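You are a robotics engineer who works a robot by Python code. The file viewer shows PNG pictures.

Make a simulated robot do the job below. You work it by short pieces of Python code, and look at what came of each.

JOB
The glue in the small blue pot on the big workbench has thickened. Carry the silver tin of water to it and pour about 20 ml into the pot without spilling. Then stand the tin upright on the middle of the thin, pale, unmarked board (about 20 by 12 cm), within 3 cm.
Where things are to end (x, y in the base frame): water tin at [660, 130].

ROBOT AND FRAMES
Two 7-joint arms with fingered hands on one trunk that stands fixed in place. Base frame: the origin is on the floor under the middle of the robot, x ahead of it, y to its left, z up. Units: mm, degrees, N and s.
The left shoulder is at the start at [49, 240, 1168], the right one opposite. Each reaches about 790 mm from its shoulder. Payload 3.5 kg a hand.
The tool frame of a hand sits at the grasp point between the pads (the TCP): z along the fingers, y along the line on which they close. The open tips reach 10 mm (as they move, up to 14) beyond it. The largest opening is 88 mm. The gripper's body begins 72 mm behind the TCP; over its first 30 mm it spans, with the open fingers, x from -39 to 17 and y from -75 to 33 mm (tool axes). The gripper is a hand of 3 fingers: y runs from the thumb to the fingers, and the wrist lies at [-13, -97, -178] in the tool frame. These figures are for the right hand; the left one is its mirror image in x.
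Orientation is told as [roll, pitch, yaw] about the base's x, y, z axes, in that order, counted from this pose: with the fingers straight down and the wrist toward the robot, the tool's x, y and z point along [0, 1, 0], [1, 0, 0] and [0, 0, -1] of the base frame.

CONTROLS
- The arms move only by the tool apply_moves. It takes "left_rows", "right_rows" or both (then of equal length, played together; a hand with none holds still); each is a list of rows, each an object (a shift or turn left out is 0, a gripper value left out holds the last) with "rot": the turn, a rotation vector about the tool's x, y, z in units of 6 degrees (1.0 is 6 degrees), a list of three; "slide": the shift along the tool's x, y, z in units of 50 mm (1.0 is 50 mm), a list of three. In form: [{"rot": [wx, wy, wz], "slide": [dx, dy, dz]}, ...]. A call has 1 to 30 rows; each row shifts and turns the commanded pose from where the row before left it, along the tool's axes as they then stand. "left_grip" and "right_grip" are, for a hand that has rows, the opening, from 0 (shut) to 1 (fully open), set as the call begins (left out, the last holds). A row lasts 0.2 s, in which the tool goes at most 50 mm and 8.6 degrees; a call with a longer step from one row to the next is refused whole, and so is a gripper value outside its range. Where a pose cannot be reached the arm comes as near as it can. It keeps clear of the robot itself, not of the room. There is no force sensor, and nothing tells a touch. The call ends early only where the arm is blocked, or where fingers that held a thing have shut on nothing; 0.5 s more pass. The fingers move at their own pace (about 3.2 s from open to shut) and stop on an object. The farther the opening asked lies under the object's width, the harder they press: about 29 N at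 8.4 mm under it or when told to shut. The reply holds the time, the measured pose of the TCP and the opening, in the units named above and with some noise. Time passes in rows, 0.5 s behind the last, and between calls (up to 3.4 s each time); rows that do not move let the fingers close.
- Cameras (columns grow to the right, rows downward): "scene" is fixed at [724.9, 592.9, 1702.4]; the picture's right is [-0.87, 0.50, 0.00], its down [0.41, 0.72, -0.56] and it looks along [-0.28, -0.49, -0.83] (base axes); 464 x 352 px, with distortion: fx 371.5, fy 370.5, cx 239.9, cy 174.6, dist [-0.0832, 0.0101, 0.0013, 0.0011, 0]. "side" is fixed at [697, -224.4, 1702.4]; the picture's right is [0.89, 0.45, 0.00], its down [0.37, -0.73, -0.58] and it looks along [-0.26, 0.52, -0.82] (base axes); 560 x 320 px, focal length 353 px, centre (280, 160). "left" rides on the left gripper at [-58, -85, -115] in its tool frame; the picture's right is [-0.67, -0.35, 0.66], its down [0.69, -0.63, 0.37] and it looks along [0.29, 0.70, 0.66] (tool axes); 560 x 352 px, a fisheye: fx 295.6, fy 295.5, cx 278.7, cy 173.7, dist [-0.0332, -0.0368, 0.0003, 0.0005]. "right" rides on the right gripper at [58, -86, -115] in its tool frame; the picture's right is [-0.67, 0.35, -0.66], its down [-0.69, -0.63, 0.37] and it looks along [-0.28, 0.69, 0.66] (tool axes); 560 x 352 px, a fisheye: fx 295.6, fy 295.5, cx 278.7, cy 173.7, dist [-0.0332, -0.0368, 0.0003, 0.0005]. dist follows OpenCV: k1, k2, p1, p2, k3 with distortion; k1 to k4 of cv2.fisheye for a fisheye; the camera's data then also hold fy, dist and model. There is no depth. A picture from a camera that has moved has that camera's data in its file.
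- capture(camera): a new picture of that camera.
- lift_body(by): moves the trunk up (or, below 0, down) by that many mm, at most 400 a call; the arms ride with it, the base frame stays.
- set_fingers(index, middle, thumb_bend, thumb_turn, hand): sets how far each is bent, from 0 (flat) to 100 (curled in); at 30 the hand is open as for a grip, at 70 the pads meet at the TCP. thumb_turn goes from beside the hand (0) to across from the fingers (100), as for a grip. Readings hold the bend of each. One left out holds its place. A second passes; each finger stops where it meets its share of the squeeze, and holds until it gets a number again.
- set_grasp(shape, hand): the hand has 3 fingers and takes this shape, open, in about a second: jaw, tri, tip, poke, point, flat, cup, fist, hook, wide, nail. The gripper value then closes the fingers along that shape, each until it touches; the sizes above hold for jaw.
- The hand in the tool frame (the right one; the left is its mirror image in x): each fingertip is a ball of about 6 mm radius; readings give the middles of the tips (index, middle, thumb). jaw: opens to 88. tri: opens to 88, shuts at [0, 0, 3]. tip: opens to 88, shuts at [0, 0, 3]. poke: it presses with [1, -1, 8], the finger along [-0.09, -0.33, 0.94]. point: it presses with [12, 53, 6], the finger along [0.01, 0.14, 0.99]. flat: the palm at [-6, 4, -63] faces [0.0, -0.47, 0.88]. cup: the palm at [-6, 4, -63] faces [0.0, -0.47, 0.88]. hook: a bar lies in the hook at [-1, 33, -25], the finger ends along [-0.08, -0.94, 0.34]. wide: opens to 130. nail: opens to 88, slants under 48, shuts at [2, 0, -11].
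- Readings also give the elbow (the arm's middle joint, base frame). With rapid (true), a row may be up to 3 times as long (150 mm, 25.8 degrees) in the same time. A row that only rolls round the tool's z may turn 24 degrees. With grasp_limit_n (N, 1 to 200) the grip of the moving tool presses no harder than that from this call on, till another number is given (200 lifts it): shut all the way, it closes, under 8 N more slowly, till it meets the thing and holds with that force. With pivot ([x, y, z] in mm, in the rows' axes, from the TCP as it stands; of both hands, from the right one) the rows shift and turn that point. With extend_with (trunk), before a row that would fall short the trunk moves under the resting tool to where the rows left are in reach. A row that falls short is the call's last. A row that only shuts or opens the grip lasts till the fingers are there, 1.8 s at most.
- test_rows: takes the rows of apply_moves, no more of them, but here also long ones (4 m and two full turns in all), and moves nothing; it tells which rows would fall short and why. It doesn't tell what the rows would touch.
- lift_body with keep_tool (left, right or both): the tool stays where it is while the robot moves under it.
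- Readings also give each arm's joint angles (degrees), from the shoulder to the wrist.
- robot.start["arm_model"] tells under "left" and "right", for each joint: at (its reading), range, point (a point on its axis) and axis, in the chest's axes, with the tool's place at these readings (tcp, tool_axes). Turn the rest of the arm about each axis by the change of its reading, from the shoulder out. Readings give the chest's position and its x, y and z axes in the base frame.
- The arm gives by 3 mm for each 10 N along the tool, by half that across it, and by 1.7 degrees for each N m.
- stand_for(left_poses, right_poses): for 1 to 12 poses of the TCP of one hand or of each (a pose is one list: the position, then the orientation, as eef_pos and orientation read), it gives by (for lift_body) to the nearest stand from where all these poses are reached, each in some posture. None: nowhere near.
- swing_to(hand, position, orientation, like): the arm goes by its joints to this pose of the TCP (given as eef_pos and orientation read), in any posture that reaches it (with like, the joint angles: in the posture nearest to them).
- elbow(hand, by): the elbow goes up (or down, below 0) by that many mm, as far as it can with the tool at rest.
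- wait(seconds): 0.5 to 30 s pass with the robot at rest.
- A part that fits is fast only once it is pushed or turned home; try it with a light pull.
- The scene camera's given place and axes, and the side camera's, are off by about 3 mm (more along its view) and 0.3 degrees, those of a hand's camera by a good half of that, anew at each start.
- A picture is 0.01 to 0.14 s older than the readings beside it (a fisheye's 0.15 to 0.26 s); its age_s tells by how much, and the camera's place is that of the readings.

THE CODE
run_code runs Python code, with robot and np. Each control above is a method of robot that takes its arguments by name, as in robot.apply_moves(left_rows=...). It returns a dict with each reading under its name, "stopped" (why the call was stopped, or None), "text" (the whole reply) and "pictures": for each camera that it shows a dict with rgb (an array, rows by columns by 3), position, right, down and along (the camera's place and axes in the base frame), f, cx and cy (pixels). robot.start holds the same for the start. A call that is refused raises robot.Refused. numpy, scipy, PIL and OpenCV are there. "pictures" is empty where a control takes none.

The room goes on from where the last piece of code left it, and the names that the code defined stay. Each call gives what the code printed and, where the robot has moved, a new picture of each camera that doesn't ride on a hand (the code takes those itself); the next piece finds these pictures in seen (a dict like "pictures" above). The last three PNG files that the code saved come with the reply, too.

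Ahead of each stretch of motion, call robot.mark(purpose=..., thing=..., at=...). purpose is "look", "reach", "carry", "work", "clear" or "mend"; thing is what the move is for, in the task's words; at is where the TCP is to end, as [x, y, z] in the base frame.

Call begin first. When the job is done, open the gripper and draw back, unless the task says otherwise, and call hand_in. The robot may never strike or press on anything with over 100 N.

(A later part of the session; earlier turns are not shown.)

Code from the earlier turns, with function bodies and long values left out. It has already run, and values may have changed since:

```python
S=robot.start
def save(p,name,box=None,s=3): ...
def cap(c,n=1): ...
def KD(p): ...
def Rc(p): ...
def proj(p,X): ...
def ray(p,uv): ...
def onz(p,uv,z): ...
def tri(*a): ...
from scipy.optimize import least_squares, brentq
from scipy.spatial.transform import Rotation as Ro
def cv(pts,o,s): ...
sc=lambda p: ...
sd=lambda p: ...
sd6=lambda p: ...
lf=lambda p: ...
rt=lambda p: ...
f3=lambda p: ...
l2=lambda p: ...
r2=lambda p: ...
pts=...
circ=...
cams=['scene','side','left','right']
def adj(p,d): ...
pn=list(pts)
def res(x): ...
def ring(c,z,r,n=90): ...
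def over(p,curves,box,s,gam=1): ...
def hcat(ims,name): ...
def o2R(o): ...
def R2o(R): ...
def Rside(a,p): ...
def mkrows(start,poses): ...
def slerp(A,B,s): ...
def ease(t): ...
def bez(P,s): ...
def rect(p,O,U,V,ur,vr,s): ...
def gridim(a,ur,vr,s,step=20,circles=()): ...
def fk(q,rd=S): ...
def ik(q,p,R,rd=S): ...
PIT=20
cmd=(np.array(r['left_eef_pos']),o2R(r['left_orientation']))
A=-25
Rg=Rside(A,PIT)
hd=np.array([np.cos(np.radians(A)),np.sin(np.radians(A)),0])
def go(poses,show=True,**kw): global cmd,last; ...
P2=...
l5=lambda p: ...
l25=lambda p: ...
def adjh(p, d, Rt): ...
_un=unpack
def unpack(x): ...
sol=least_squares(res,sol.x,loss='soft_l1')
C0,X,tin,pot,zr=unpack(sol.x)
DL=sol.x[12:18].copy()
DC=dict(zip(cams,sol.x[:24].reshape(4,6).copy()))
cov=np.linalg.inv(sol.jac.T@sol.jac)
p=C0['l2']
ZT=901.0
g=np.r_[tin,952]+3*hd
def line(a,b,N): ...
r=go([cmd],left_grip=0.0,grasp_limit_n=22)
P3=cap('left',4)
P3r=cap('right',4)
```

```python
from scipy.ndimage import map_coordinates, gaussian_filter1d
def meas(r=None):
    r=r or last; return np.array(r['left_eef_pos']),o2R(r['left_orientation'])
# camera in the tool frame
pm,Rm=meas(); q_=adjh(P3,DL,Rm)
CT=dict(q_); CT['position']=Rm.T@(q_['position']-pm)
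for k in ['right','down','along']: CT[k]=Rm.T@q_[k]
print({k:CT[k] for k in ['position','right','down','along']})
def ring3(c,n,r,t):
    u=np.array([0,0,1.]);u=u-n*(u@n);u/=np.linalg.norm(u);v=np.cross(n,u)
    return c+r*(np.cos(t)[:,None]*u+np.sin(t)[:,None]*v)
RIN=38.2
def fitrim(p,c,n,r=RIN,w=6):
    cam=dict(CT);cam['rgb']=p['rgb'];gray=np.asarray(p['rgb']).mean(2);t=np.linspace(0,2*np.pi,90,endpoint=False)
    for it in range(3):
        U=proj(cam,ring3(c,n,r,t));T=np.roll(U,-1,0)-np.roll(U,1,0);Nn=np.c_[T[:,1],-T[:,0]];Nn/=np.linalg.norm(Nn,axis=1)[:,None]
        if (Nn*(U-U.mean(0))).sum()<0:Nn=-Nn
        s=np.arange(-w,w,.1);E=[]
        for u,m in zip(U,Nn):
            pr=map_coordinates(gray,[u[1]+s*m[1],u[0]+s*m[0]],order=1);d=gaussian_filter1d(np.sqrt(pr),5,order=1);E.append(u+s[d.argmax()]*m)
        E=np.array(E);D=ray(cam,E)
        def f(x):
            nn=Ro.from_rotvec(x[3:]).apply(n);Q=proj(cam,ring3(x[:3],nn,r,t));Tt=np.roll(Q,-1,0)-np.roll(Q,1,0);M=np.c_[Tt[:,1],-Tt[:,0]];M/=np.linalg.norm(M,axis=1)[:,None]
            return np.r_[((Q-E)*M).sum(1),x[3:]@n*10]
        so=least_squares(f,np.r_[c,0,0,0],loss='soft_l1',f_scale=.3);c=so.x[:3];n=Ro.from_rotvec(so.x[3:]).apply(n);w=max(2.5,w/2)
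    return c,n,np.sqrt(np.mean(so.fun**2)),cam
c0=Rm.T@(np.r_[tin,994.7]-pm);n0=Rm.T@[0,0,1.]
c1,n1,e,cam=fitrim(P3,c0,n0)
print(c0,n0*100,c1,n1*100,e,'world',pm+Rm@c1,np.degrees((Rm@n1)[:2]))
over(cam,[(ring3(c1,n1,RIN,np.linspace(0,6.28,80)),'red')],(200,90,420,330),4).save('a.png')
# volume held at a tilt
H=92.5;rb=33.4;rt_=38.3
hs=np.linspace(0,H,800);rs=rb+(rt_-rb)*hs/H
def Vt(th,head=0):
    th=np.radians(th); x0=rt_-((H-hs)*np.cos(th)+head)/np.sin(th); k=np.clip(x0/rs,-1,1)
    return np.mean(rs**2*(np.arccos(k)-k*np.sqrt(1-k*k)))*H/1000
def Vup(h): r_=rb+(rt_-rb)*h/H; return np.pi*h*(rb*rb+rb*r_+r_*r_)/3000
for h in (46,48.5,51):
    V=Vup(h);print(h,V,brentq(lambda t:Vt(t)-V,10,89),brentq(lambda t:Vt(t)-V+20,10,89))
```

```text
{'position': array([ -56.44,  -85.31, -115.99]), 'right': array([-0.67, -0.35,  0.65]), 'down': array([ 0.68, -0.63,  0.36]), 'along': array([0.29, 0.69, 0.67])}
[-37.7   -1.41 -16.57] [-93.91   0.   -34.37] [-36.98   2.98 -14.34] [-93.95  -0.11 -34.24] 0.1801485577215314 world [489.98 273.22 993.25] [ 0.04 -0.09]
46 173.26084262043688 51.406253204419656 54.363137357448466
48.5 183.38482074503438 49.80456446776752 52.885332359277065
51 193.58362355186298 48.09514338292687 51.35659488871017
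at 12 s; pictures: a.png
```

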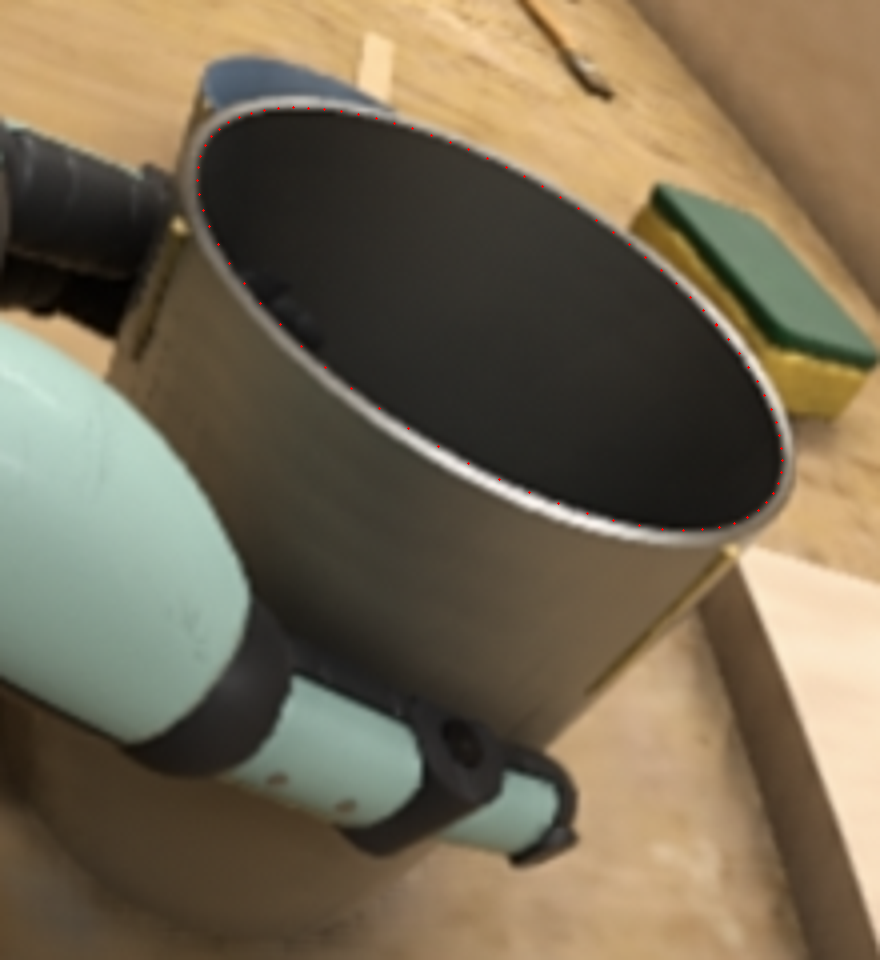

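```python
RIN=37.1
c1,n1,e,cam=fitrim(P3,c0,n0,RIN);print(c1,n1*100,e,'world',pm+Rm@c1,np.degrees((Rm@n1)[:2]))
cG,nG=c1.copy(),n1.copy(); zG=pm[2]
rb=32.7;rt_=37.6;H=91.2
def lip_tool(c,n,r=39.):
    u=np.array([0,0,1.]);u=u-n*(u@n);return c+r*u/np.linalg.norm(u)
LT=lip_tool(c1,n1)
def pourpose(th,z,back=9,side=0):
    R=Rside(A,PIT+th); return (np.r_[pot,z]-back*hd+side*R[:,1]-R@LT,R)
tt=np.linspace(0,2*np.pi,72)
def tinpts(c,n): return np.vstack([ring3(c-n*h,n,39.7-5.1*h/93.7,tt) for h in np.linspace(0,93.7,32)])
def clear(ps,c,n):
    T=tinpts(c,n);o=[]
    for p,R in ps:
        W=p+T@R.T;dr=np.maximum(np.linalg.norm(W[:,:2]-pot,axis=1)-35.8,0);dz=np.maximum(W[:,2]-942,0)
        o.append((np.hypot(dr,dz).min(),W[:,2].min()-ZT))
    return np.array(o).T.round(1)
end=pourpose(38,990,12)
N=18
ps=[(bez([cmd[0],cmd[0]+[0,0,75],end[0]+[-25,-25,35],end[0]],ease(t)),slerp(cmd[1],end[1],ease(np.clip((t-.35)/.65,0,1)))) for t in np.arange(1,N+1)/N]
cl=clear(ps,c1,n1);print(cl)
t=robot.test_rows(left_rows=mkrows(cmd,ps+[pourpose(49,971),pourpose(58,971)]))['text'];print(t)
if t.startswith('every') and cl[0].min()>8:
    robot.mark(purpose='carry',thing='silver tin of water, to the small blue pot',at=end[0].round().tolist())
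    r=go(ps)
    P4=cap('left',6);P4r=cap('right',6)
    c1,n1,e,cam=fitrim(P4,c1,n1,RIN);pm,Rm=meas();print(c1,n1*100,e,'tilt',np.degrees(np.arccos((Rm@n1)[2])),'lip',pm+Rm@lip_tool(c1,n1),r['left_fingertips'])
    over(adjh(P4,DL,Rm),[(ring(pot,*zr[n],60),'red') for n in ('potrim','glue')],(0,0,560,352),2.5).save('a.png')
    save(P4r,'b.png',(0,0,140,110),7)
```

```text
[-37.54   0.43 -17.26] [-93.96  -0.11 -34.23] 0.18169612215015402 world [486.58 271.99 994.78] [ 0.05 -0.09]
[[94.7 94.7 93.8 91.3 86.6 79.2 69.6 59.2 48.9 39.7 32.7 27.8 24.2 21.1
  18.2 15.6 13.7 12.9]
 [ 0.4  5.8 13.7 22.8 32.  40.3 46.7 50.2 50.9 49.1 45.3 40.4 34.9 29.5
  24.8 21.1 18.7 17.9]]
every row is in reach
left fingertips at the last pose, as now bent (base frame): [[577.0, 442.0, 978.0], [565.0, 448.0, 976.0], [538.0, 369.0, 977.0]]
t 16.2 pos [553.9 408.2 979.6] err [0.96 0.05 0.13] [-0.06 -0.3   0.28] gap 74.7 q [18.3, 37.0, -6.6, 93.9, 30.8, -82.6, 114.6] elbow [134.7, 409.4, 1069.7] chest [-20.4, 1.9, 1293.1]
[-37.9   -1.38 -16.68] [-94.72   0.46 -32.07] 0.5918933134526531 tilt 38.992275743555496 lip [601.67 384.23 989.4 ] [[-4.9, 39.5, 4.3], [9.8, 40.1, 3.4], [-0.2, -44.0, 3.1]]
at 17 s; pictures: scene, side, a.png, b.png
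```

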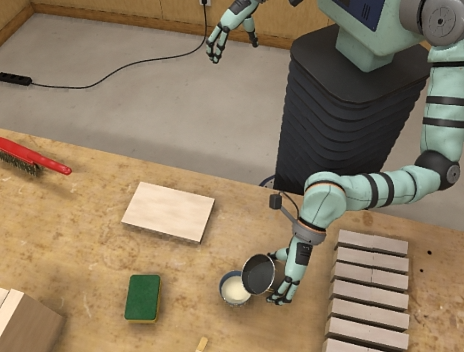

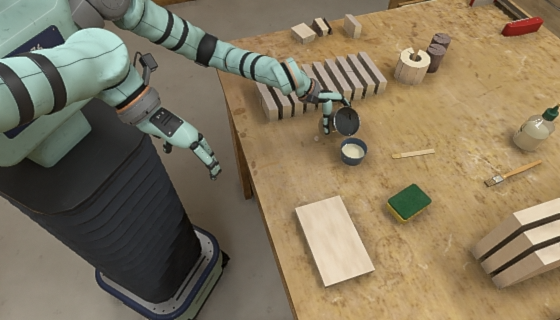

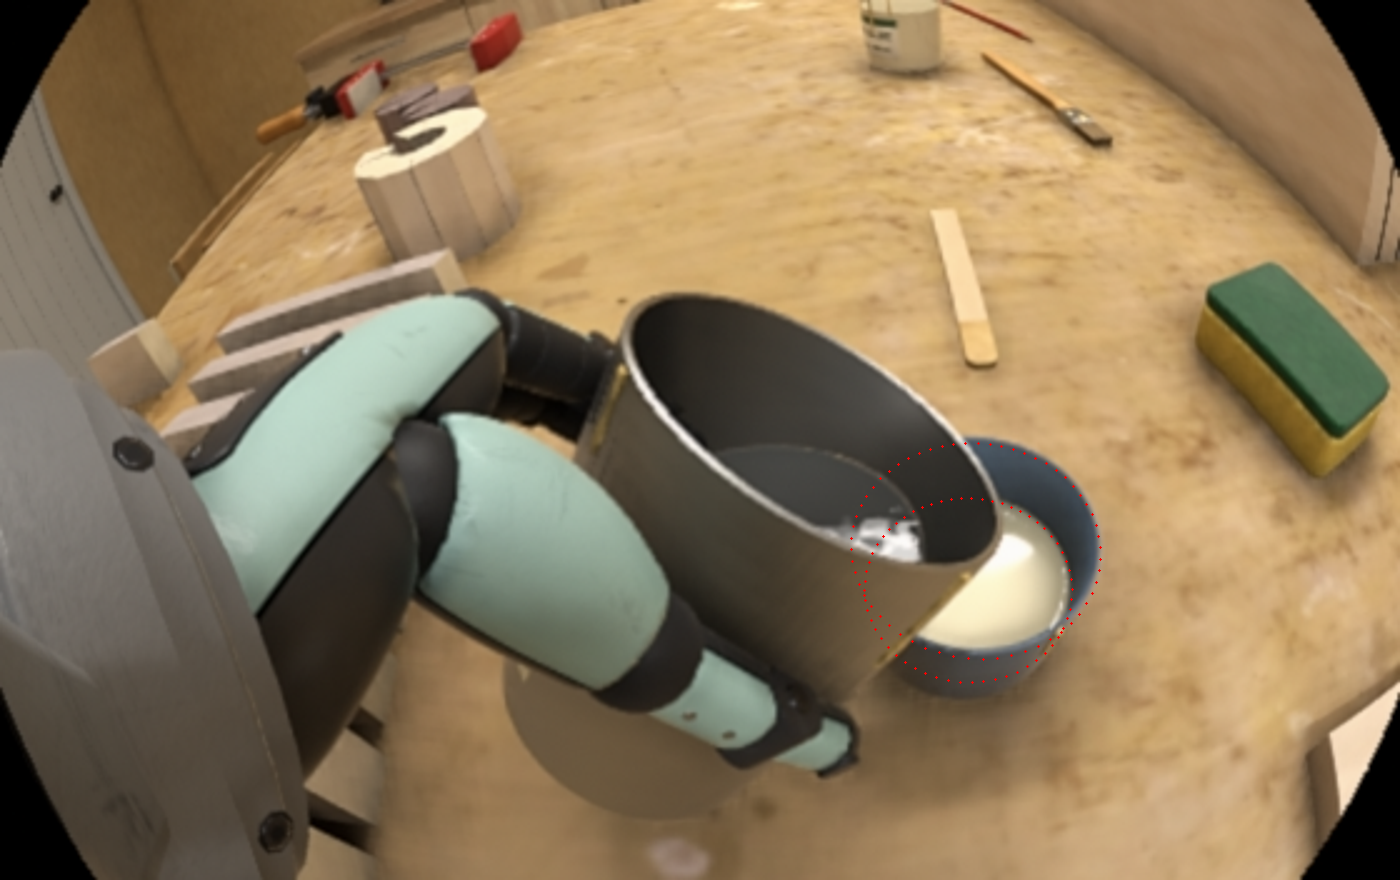

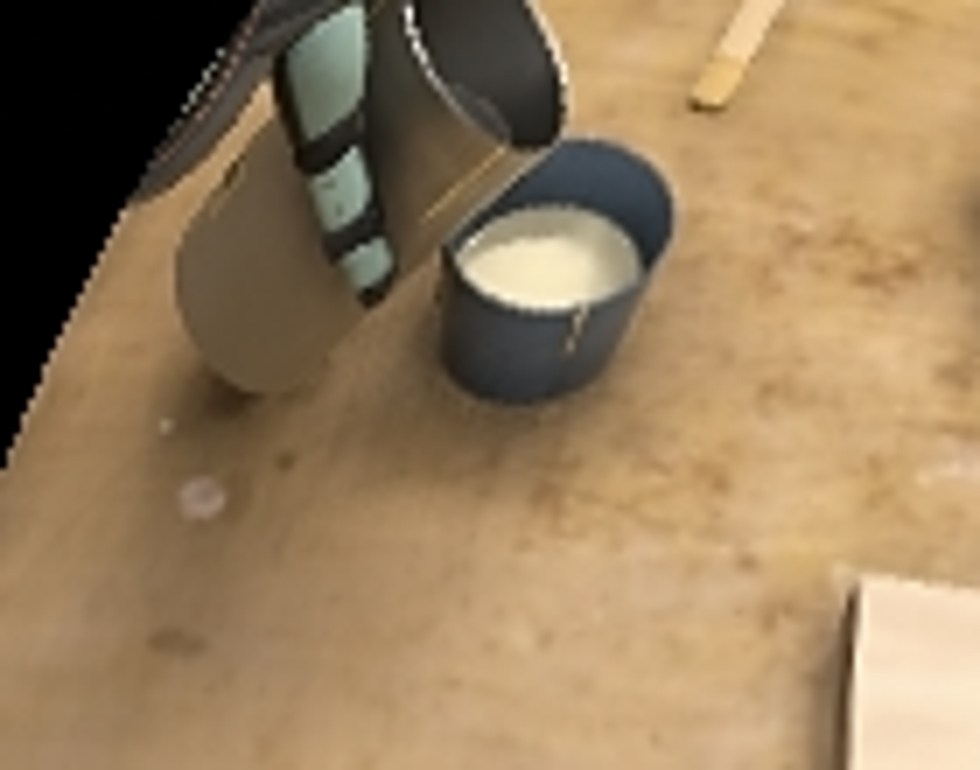

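```python
def edges(img,U,ctr,w,sign,sig=5):
    T=np.gradient(U,axis=0);Nn=np.c_[T[:,1],-T[:,0]];Nn/=np.linalg.norm(Nn,axis=1)[:,None]
    if (Nn*(U-ctr)).sum()<0:Nn=-Nn
    s=np.arange(-w,w,.05);E=[];G=[]
    for u,m in zip(U,Nn):
        pr=map_coordinates(img,[u[1]+s*m[1],u[0]+s*m[0]],order=1);d=sign*gaussian_filter1d(pr,sig*2,order=1,mode='nearest');E.append(u+s[d.argmax()]*m);G.append(d.max()*20)
    return np.array(E),np.array(G)
def rpot(z): return 31.4+(z-919)*0.133
def arc(c,z,r,a0,a1,n=40):
    t=np.radians(np.linspace(a0,a1,n));return np.c_[c[0]+r*np.cos(t),c[1]+r*np.sin(t),np.full(n,z)]
def potlevel(p,a0,a1,w,z0=922,ctr=None):
    ctr=pot if ctr is None else ctr
    E,G=edges(np.asarray(p['rgb'])[...,0],proj(p,arc(ctr,z0,rpot(z0),a0,a1)),proj(p,np.r_[ctr,z0])[0],w,-1)
    so=least_squares(lambda z:np.linalg.norm(onz(p,E,z[0])[:,:2]-ctr,axis=1)-rpot(z[0]),[z0],loss='soft_l1',f_scale=.5)
    return round(so.x[0],2),round(np.std(so.fun),2),round(G.mean())
CR=adj(P4r,DC['right'])
def levels(n=6):
    global LR,LS,LC
    LR=dict(CR,rgb=cap('right',n)['rgb']);LS=dict(C0['side'],rgb=cap('side',n)['rgb']);LC=dict(C0['scene'],rgb=cap('scene',n)['rgb'])
    return potlevel(LR,-5,75,3.5),potlevel(LS,40,110,2.5)
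print(levels(),levels())
B0=(LR,LS,LC)
t80=np.linspace(0,6.28,80)
over(cam,[(ring3(c1,n1,RIN,t80),'red')],(235,105,450,290),6,.7).save('a.png')
hcat([over(LS,[],(315,95,380,175),9,.8),over(LC,[],(210,240,295,320),9,.8)],'b.png')
```

```text
((np.float64(919.32), np.float64(0.43), 57), (np.float64(920.14), np.float64(0.37), 55)) ((np.float64(919.31), np.float64(0.42), 57), (np.float64(920.15), np.float64(0.38), 55))
at 17 s; pictures: a.png, b.png
```

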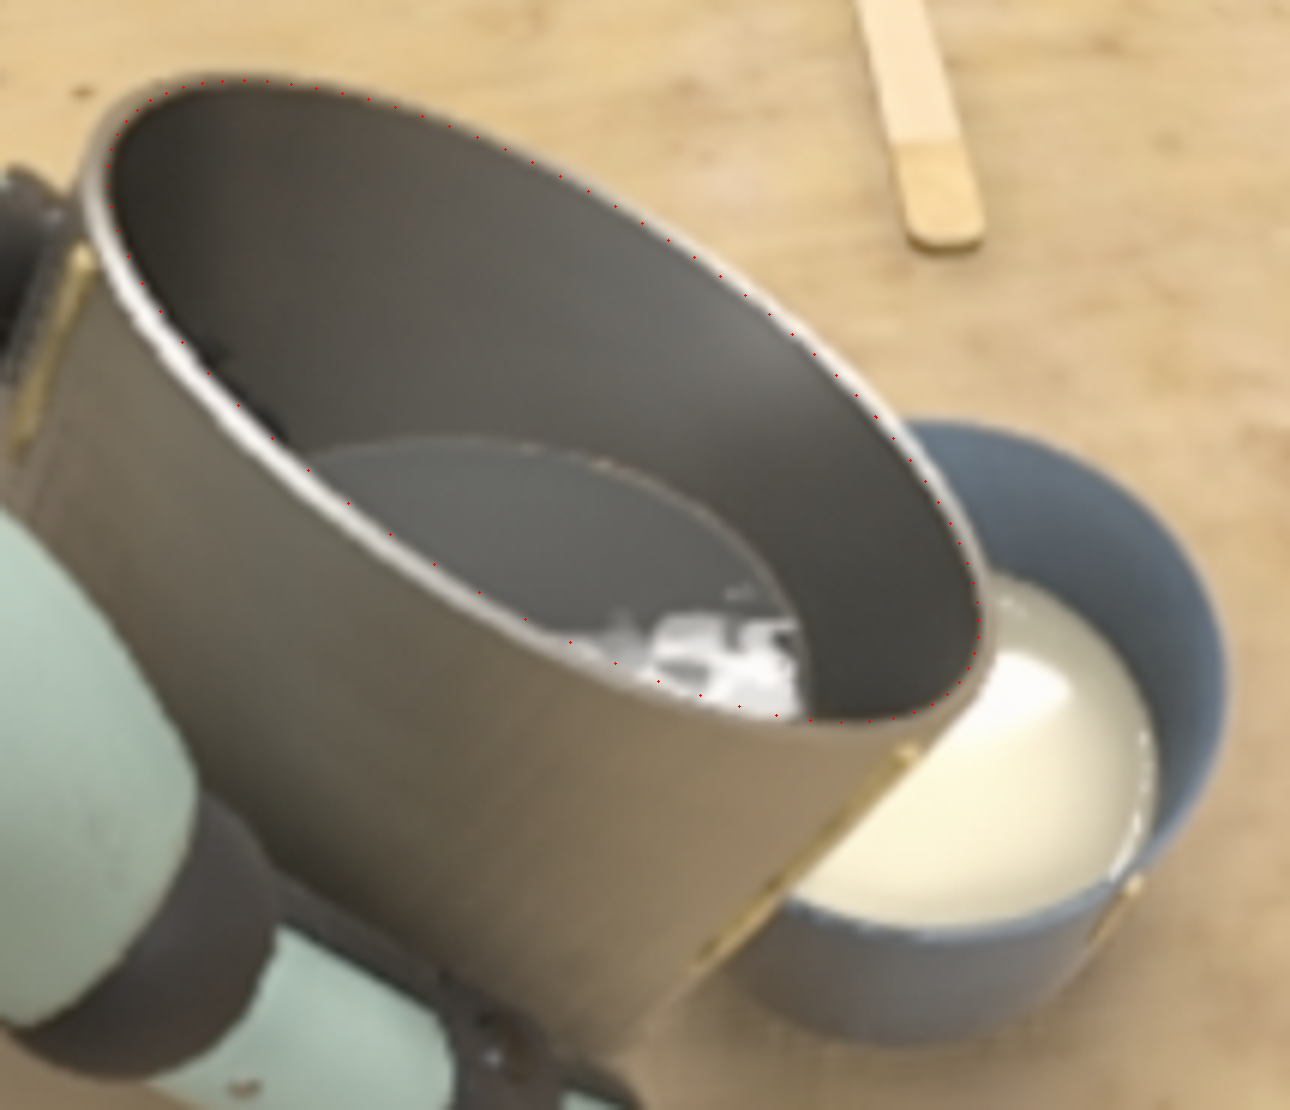

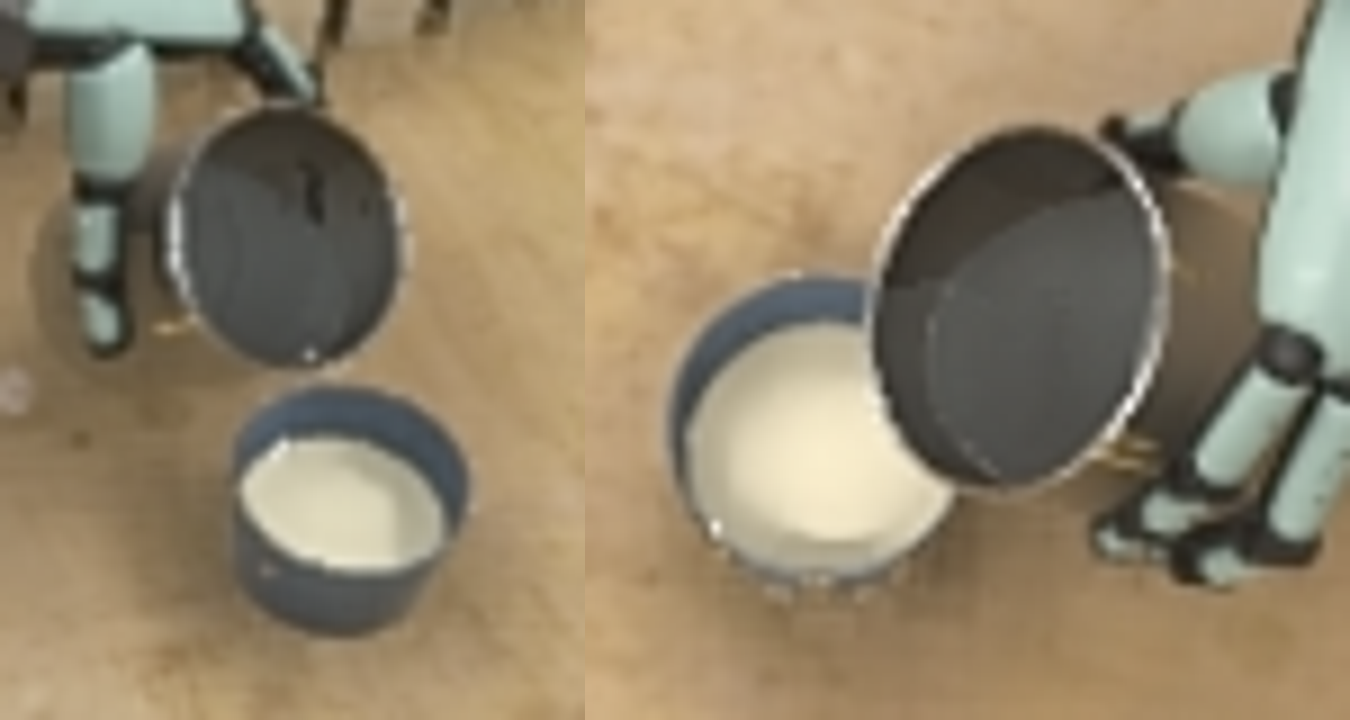

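```python
def wallpts(cam,U,c,n):
    o=[]
    for d in np.atleast_2d(ray(cam,U)):
        def f(t):
            w=cam['position']+t*d-c;h=w@n;return np.linalg.norm(w-h*n)-(rt_+h*(rt_-rb)/H)
        dp=d-n*(d@n);t0=(c-cam['position'])@dp/(dp@dp)
        o.append(cam['position']+brentq(f,t0,t0+200)*d)
    return np.array(o)
def water(U,c,n,R):
    W=wallpts(CT,U,c,n)@R.T;th=np.degrees(np.arccos((R@n)[2]));zl=(R@c)[2]-rt_*np.sin(np.radians(th))
    hh=W[:,2]-zl;V=Vt(th,hh.mean());print('tilt',th,'head',hh,'V',V,'onset',brentq(lambda t:Vt(t)-V,10,89),'-20',brentq(lambda t:Vt(t)-V+20,10,89))
l6=lambda p:cv(p,(235,105),6)
U=l6([(320,456),(380,441),(450,437),(530,447),(605,464),(680,498),(735,540),(775,590),(800,650),(805,705)])
water(U,c1,n1,Rm)
# rim from hand-picked ridge points as a check
Ur=l6([(93,185),(103,130),(145,90),(215,76),(310,84),(430,115),(560,173),(680,243),(790,326),(880,412),(945,498),(980,580),(985,650),(955,705),(890,727),(800,728),(700,706),(620,677),(520,628),(400,556),(290,476),(200,385),(140,310),(105,245)])
def fitridge(Ur,c,n,r=38.7):
    tf=np.linspace(0,2*np.pi,1500)
    def f(x):
        Q=proj(CT,ring3(x[:3],Ro.from_rotvec(x[3:]).apply(n),r,tf));T=np.gradient(Q,axis=0);M=np.c_[T[:,1],-T[:,0]];M/=np.linalg.norm(M,axis=1)[:,None]
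        i=np.linalg.norm(Q[None]-Ur[:,None],axis=2).argmin(1);return np.r_[((Q[i]-Ur)*M[i]).sum(1),x[3:]@n*10]
    so=least_squares(f,np.r_[c,0,0,0]);return so.x[:3],Ro.from_rotvec(so.x[3:]).apply(n),np.std(so.fun)
c2,n2,e=fitridge(Ur,c1,n1);print(c2,n2*100,e);water(U,c2,n2,Rm)
print('lip',pm+Rm@lip_tool(c2,n2),'dir',np.degrees(np.arctan2(*(Rm@n2)[1::-1])))
CL=adjh(P4,DL,Rm)
W=onz(CL,l6([(920,421),(1000,427),(1080,455),(1150,510),(1205,590),(1226,680),(1210,770),(1160,850),(1080,905),(960,934),(870,928),(795,905)]),941.7)
so=least_squares(lambda x:np.linalg.norm(W[:,:2]-x[:2],axis=1)-x[2],[*pot,35]);print('pot',so.x,pot);potL=so.x[:2]
W=onz(CL,l6([(1000,574),(1060,600),(1110,645),(1145,705),(1158,770),(1150,830)]),919.3);print(np.linalg.norm(W[:,:2]-potL,axis=1),np.degrees(np.arctan2(*(W[:,:2]-potL).T[::-1])))
print(potlevel(CL,-40,10,6,920,potL))
```

```text
tilt 38.992275743555496 head [-12.39 -12.01 -12.29 -13.   -13.24 -13.5  -13.62 -13.62 -13.56 -13.73] V 164.99493854599982 onset 52.058568072743455 -20 55.1031082254897
[-37.49   0.2  -15.08] [-94.47   0.59 -32.8 ] 0.2014188613928968
tilt 38.55398097279316 head [-12.83 -12.46 -12.75 -13.47 -13.68 -13.88 -13.92 -13.81 -13.61 -13.6 ] V 165.656873178461 onset 51.955533070158 -20 55.00269306849784
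lip [602.98 385.38 988.07] dir -24.90491199941222
pot [613.97 382.64  35.65] [612.41 380.88]
[31.02 31.72 31.82 31.88 31.96 31.99] [  8.86  -7.87 -25.37 -43.74 -61.3  -77.01]
(np.float64(919.07), np.float64(0.18), 35)
at 17 s; pictures: none, as the robot has not moved
```

```python
c1=(c1+c2)/2;n1=(n1+n2)/2;n1/=np.linalg.norm(n1);LT=lip_tool(c1,n1)
end=pourpose(49,972,9,1.5)
ps=line(cmd,end,8);print(clear(ps+[pourpose(53,970,9,1.5),pourpose(57,970,9,1.5)],c1,n1))
robot.mark(purpose='work',thing='pour about 20 ml of water from the tin into the blue pot',at=pourpose(56,970,9,1.5)[0].round().tolist())
r=go(ps)
def look(n=6):
    global PL,CL,pm,Rm
    PL=cap('left',n);pm,Rm=meas();CL=adjh(PL,DL,Rm)
    print('levels',levels(n),potlevel(CL,-65,-20,6,921,potL))
    over(dict(CT,rgb=PL['rgb']),[(ring3(c1,n1,38.7,t80),'red')],(235,105,450,290),6,.7).save('a.png')
    hcat([over(LS,[],(320,105,380,175),8,.8),over(LC,[],(210,245,285,315),8,.8),over(LR,[],(20,0,105,70),8,.8)],'b.png')
look()
```

```text
[[12.4 11.9 11.2 10.2  9.2  8.4  7.6  7.3  8.4 11. ]
 [17.2 16.7 16.1 15.5 15.  14.6 14.3 14.2 17.6 23.2]]
t 18.8 pos [555.4 411.1 974.6] err [-0.29  1.54  1.02] [ 0.07 -0.4   0.19] gap 74.6 q [24.5, 36.5, -8.8, 88.7, 35.5, -94.7, 113.0] elbow [165.5, 403.2, 1084.6] chest [-20.2, 1.9, 1292.6]
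levels ((np.float64(919.28), np.float64(0.5), 53), (np.float64(920.15), np.float64(0.36), 56)) (np.float64(919.07), np.float64(0.1), 39)
at 23 s; pictures: scene, side, a.png, b.png
```

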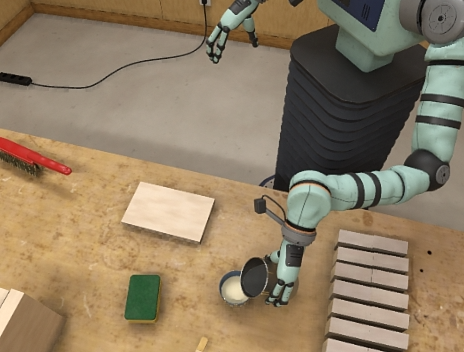

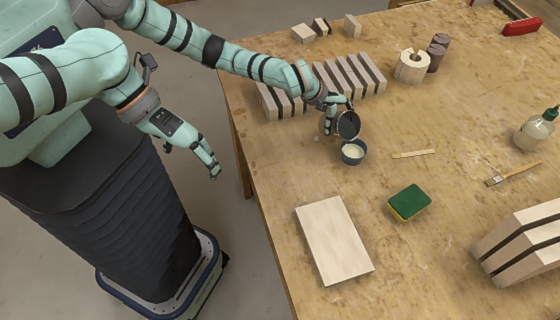

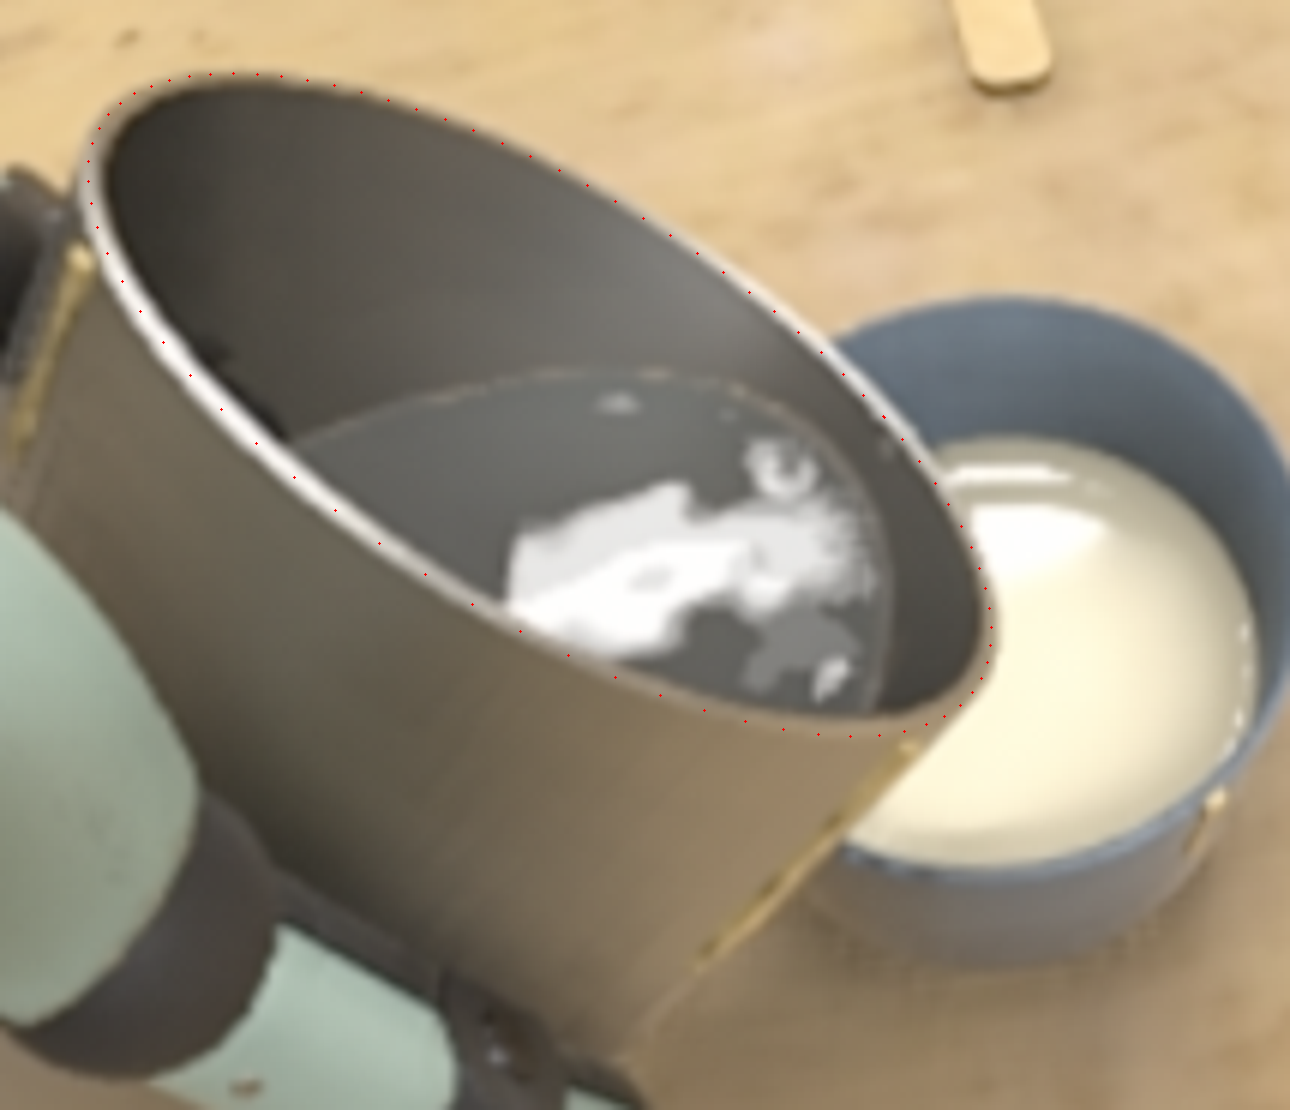

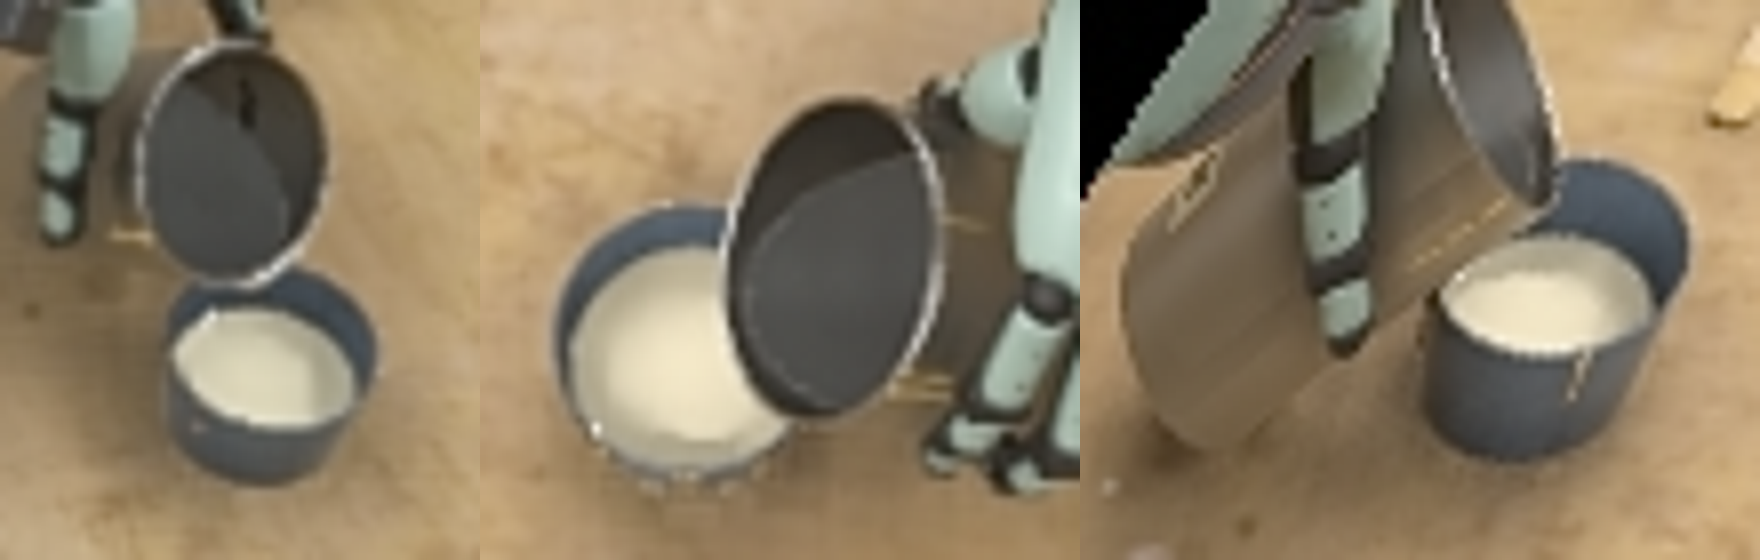

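```python
U=l6([(305,440),(370,413),(440,395),(500,379),(570,372),(655,374),(735,390),(790,420),(845,470),(878,525),(890,590),(885,660),(874,705)])
Ur=l6([(90,185),(101,130),(145,90),(215,76),(310,85),(430,117),(560,175),(680,246),(790,329),(880,415),(945,500),(980,582),(985,650),(955,703),(890,724),(800,723),(700,701),(620,671),(520,623),(400,551),(290,470),(200,381),(140,310),(103,245)])
c2,n2,e=fitridge(Ur,c1,n1);print(c2,n2*100,e);water(U,c2,n2,Rm);water(U,c1,n1,Rm)
print('lip',pm+Rm@lip_tool(c2,n2))
W=onz(CL,l6([(840,342),(920,307),(1010,297),(1100,311),(1180,350),(1240,405),(1285,480),(1275,720),(1215,795),(1130,848),(1040,873),(950,874),(860,853)]),941.7)
so=least_squares(lambda x:np.linalg.norm(W[:,:2]-x[:2],axis=1)-x[2],[*pot,35]);print('pot',so.x,pot);potL=so.x[:2]
over(CL,[(arc(potL,z,rpot(z),a0,a1,12),c) for z in (919.2,925.6) for a0,a1,c in[(-15,45,'red')]]+[(np.array([pm+Rm@LT+hd*v*t-[0,0,4905*t*t] for t in np.linspace(0,.1,15) for v in (60,200)]),'cyan')],(350,130,470,280),6).save('a.png')
def lvlL(p,ctr=None):
    # pot centre from its rim in the same picture, then the liquid edge
    ctr=potL if ctr is None else ctr
    E,G=edges(np.asarray(p['rgb'],float)[...,0],proj(p,arc(ctr,941.7,35.7,-75,65)),proj(p,np.r_[ctr,941.7])[0],5,1)
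    W=onz(p,E,941.7);c=least_squares(lambda x:np.linalg.norm(W[:,:2]-x,axis=1)-35.7,ctr,loss='soft_l1',f_scale=.3).x
    return potlevel(dict(p,rgb=np.asarray(p['rgb'],float)),-15,45,9,924,c),c
print(lvlL(CL),potlevel(LR,-5,45,3.5),potlevel(LS,40,110,2.5))
L0=lvlL(CL)[0][0];B1=(LR,LS,LC,CL)
```

```text
[-37.5    0.19 -15.32] [-94.58   1.33 -32.46] 0.1815623312818519
tilt 49.66093967737573 head [-1.95 -1.99 -2.51 -2.42 -2.74 -3.   -3.1  -3.38 -3.34 -2.95 -2.58 -1.94
 -1.29] V 164.05834908202823 onset 52.203690520310495 -20 55.24526924079335
tilt 49.6740437711935 head [-1.96 -1.96 -2.46 -2.35 -2.67 -2.94 -3.07 -3.4  -3.44 -3.15 -2.93 -2.48
 -2.01] V 163.21584414198972 onset 52.333700788908175 -20 55.37324033302967
lip [604.93 388.2  972.82]
pot [613.45 382.74  35.41] [612.41 380.88]
((np.float64(916.4), np.float64(1.76), 36), array([613.55, 382.93])) (np.float64(919.47), np.float64(0.31), 56) (np.float64(920.15), np.float64(0.36), 56)
at 23 s; pictures: a.png
```

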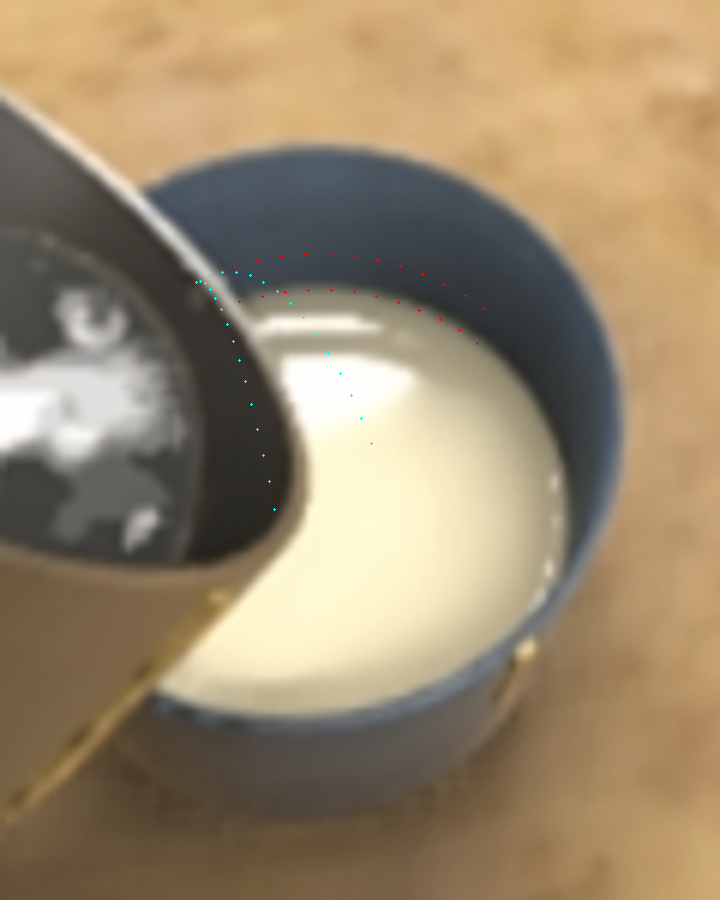

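```python
def lvlL(p):
    ctr=potL;a=np.asarray(p['rgb'],float)
    E,G=edges(a[...,0],proj(p,arc(ctr,941.7,35.7,-75,40)),proj(p,np.r_[ctr,941.7])[0],6,1)
    W=onz(p,E,941.7);c=least_squares(lambda x:np.linalg.norm(W[:,:2]-x,axis=1)-35.7,ctr,loss='soft_l1',f_scale=.3).x
    return potlevel(dict(p,rgb=np.minimum(a,175)),-42,2,8,924,c)
def ml(z,z0): return np.pi*rpot((z+z0)/2)**2*(z-z0)/1000
L0=lvlL(B1[3])[0];print('base',lvlL(B1[3]))
assert abs(L0-919.2)<1
frames=[];log=[]
th=54.8
ps=[pourpose(49+(th-49)*s,972-2*s,9,1.5-s) for s in np.interp(np.arange(1,10),[0,1,8,9],[0,.07,.94,1])]
r=go(ps);tn=r['time'];state='timeout';t0=tn
for it in range(30):
    rc=robot.capture(camera='left');tn=rc.get('time',tn+0.18)
    p=adjh(rc['pictures']['left'],DL,cmd[1]);lv=lvlL(p);v=ml(lv[0],L0);frames.append(p)
    old=[x for x in log if x[0]<=tn-0.45]
    rate=max(0,(v-old[-1][1])/(tn-old[-1][0])) if old else max(0,v/0.7)
    log.append((tn,v));print(round(tn,2),th,lv,round(v,1),round(rate,1))
    if v+rate*0.6>=19.5: state='done';break
    if tn-t0>7: break
    if v<1.0:
        if tn-t0>0.9: state='noflow';break
        continue
    if v+rate*1.6>=20.5 or th>=56.8: continue
    th=round(th+0.7,1);r=go([pourpose(th,970,9,.5)],show=False);tn=r['time']
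print(state)
if state!='noflow':
    r=go([pourpose(th-d,970+d*.6,9,.5) for d in (1.8,3.6,5,5.6)]);th-=5.6
    look(2);print('ml',ml(lvlL(CL)[0],L0))
sel=frames if len(frames)<=5 else [frames[int(i)] for i in np.linspace(0,len(frames)-1,5)]
hcat([over(p,[],(345,120,465,270),3) for p in sel],'c.png')
```

```text
base (np.float64(919.67), np.float64(0.14), 36)
t 29.2 pos [554.8 409.3 978.3] err [-0.86  0.83  1.22] [ 0.15 -0.1   0.17] gap 75.0 q [27.9, 35.3, -9.0, 86.3, 37.7, -102.3, 112.2] elbow [182.2, 397.1, 1087.8] chest [-20.0, 1.8, 1292.6]
29.38 54.8 (np.float64(920.72), np.float64(0.23), 26) 3.3 4.7
30.28 55.5 (np.float64(917.15), np.float64(1.96), 27) -7.8 0
noflow
at 30 s; pictures: scene, side, c.png
```

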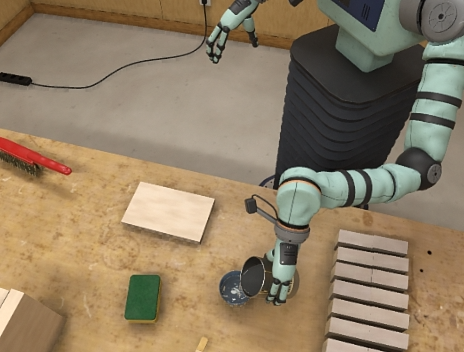

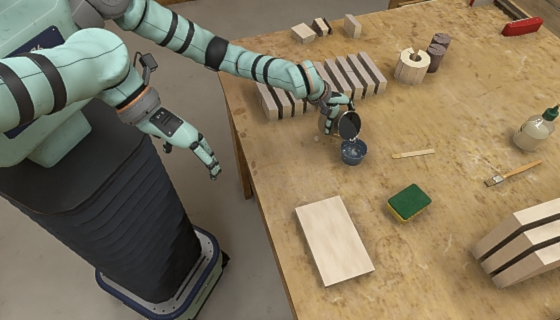

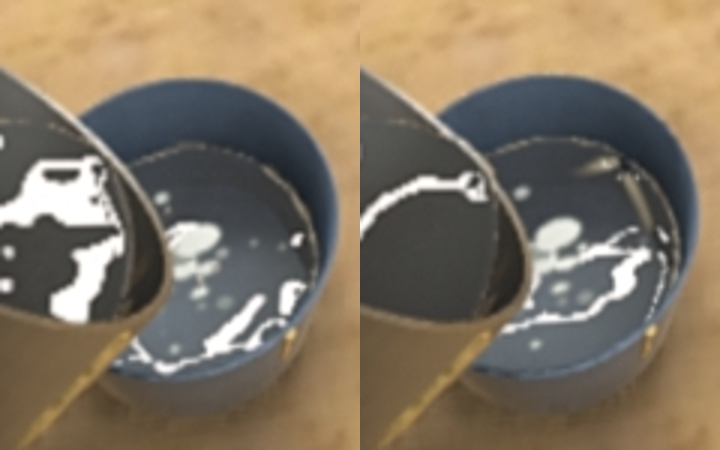

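```python
def rimctr(p):
    a=np.asarray(p['rgb'],float)
    E,G=edges(a[...,0],proj(p,arc(potL,941.7,35.7,-75,40)),proj(p,np.r_[potL,941.7])[0],6,1)
    W=onz(p,E,941.7);return least_squares(lambda x:np.linalg.norm(W[:,:2]-x,axis=1)-35.7,potL,loss='soft_l1',f_scale=.3).x
zs=np.arange(914,936,.1)
def prof(p,a0=-20,a1=35):
    c=rimctr(p);a=np.minimum(np.asarray(p['rgb'],float)[...,0],175)
    U=proj(p,np.vstack([arc(c,z,rpot(z),a0,a1) for z in zs]))
    return map_coordinates(a,[U[:,1],U[:,0]],order=1).reshape(len(zs),-1).mean(1)
def lvl2(p):
    pr=prof(p);d=gaussian_filter1d(pr,6,order=2,mode='nearest');d[zs<918.5]=0;d[zs>932]=0;i=d.argmin()
    return zs[i]+0.6,-d[i]*100
try:
    print('old',[lvl2(p) for p in frames])
    tn=0;log=[]
    for it in range(22):
        rc=robot.capture(camera='left');tn+=0.18
        p=adjh(rc['pictures']['left'],DL,cmd[1]);lv=lvl2(p);v=ml(lv[0],L0);frames.append(p)
        log.append((tn,v));print(round(tn,2),th,np.round(lv,2),round(v,1))
        if v>=18.3 or v<5 or tn>3.6: break
        if v<14.5 and th<56.6:
            th=round(th+0.6,1);r=go([pourpose(th,970,9,.5)],show=False);tn+=0.8
finally:
    r=go([pourpose(th-d,970+d*.6,9,.5) for d in (1.8,3.6,5,5.6)]);thmax=th;th-=5.6
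look(3);print('ml',lvl2(CL),ml(lvl2(CL)[0],L0))
sel=frames if len(frames)<=4 else [frames[int(i)] for i in np.linspace(1,len(frames)-1,4)]
hcat([over(p,[],(345,120,465,270),3.5) for p in sel],'c.png')
```

```text
old [(np.float64(919.8000000000012), np.float64(10.665128747378347)), (np.float64(922.0000000000017), np.float64(13.408943249658945))]
0.18 55.5 [925.    10.96] 17.0
0.36 55.5 [924.9   15.73] 16.7
0.54 55.5 [925.    15.49] 17.0
0.72 55.5 [925.2   14.85] 17.6
0.9 55.5 [925.9   10.38] 19.9
t 36.2 pos [554.8 410.1 976.9] err [-0.49  1.46  1.11] [-0.03 -0.    0.22] gap 74.2 q [25.2, 35.9, -8.4, 88.5, 35.9, -96.7, 112.7] elbow [166.0, 399.3, 1083.7] chest [-20.2, 1.9, 1292.6]
levels ((np.float64(925.25), np.float64(1.61), 58), (np.float64(925.47), np.float64(0.35), 63)) (np.float64(923.98), np.float64(0.1), 45)
ml (np.float64(924.4000000000023), np.float64(10.426342596617722)) 15.030211115617494
at 38 s; pictures: scene, side, a.png, b.png, c.png
```

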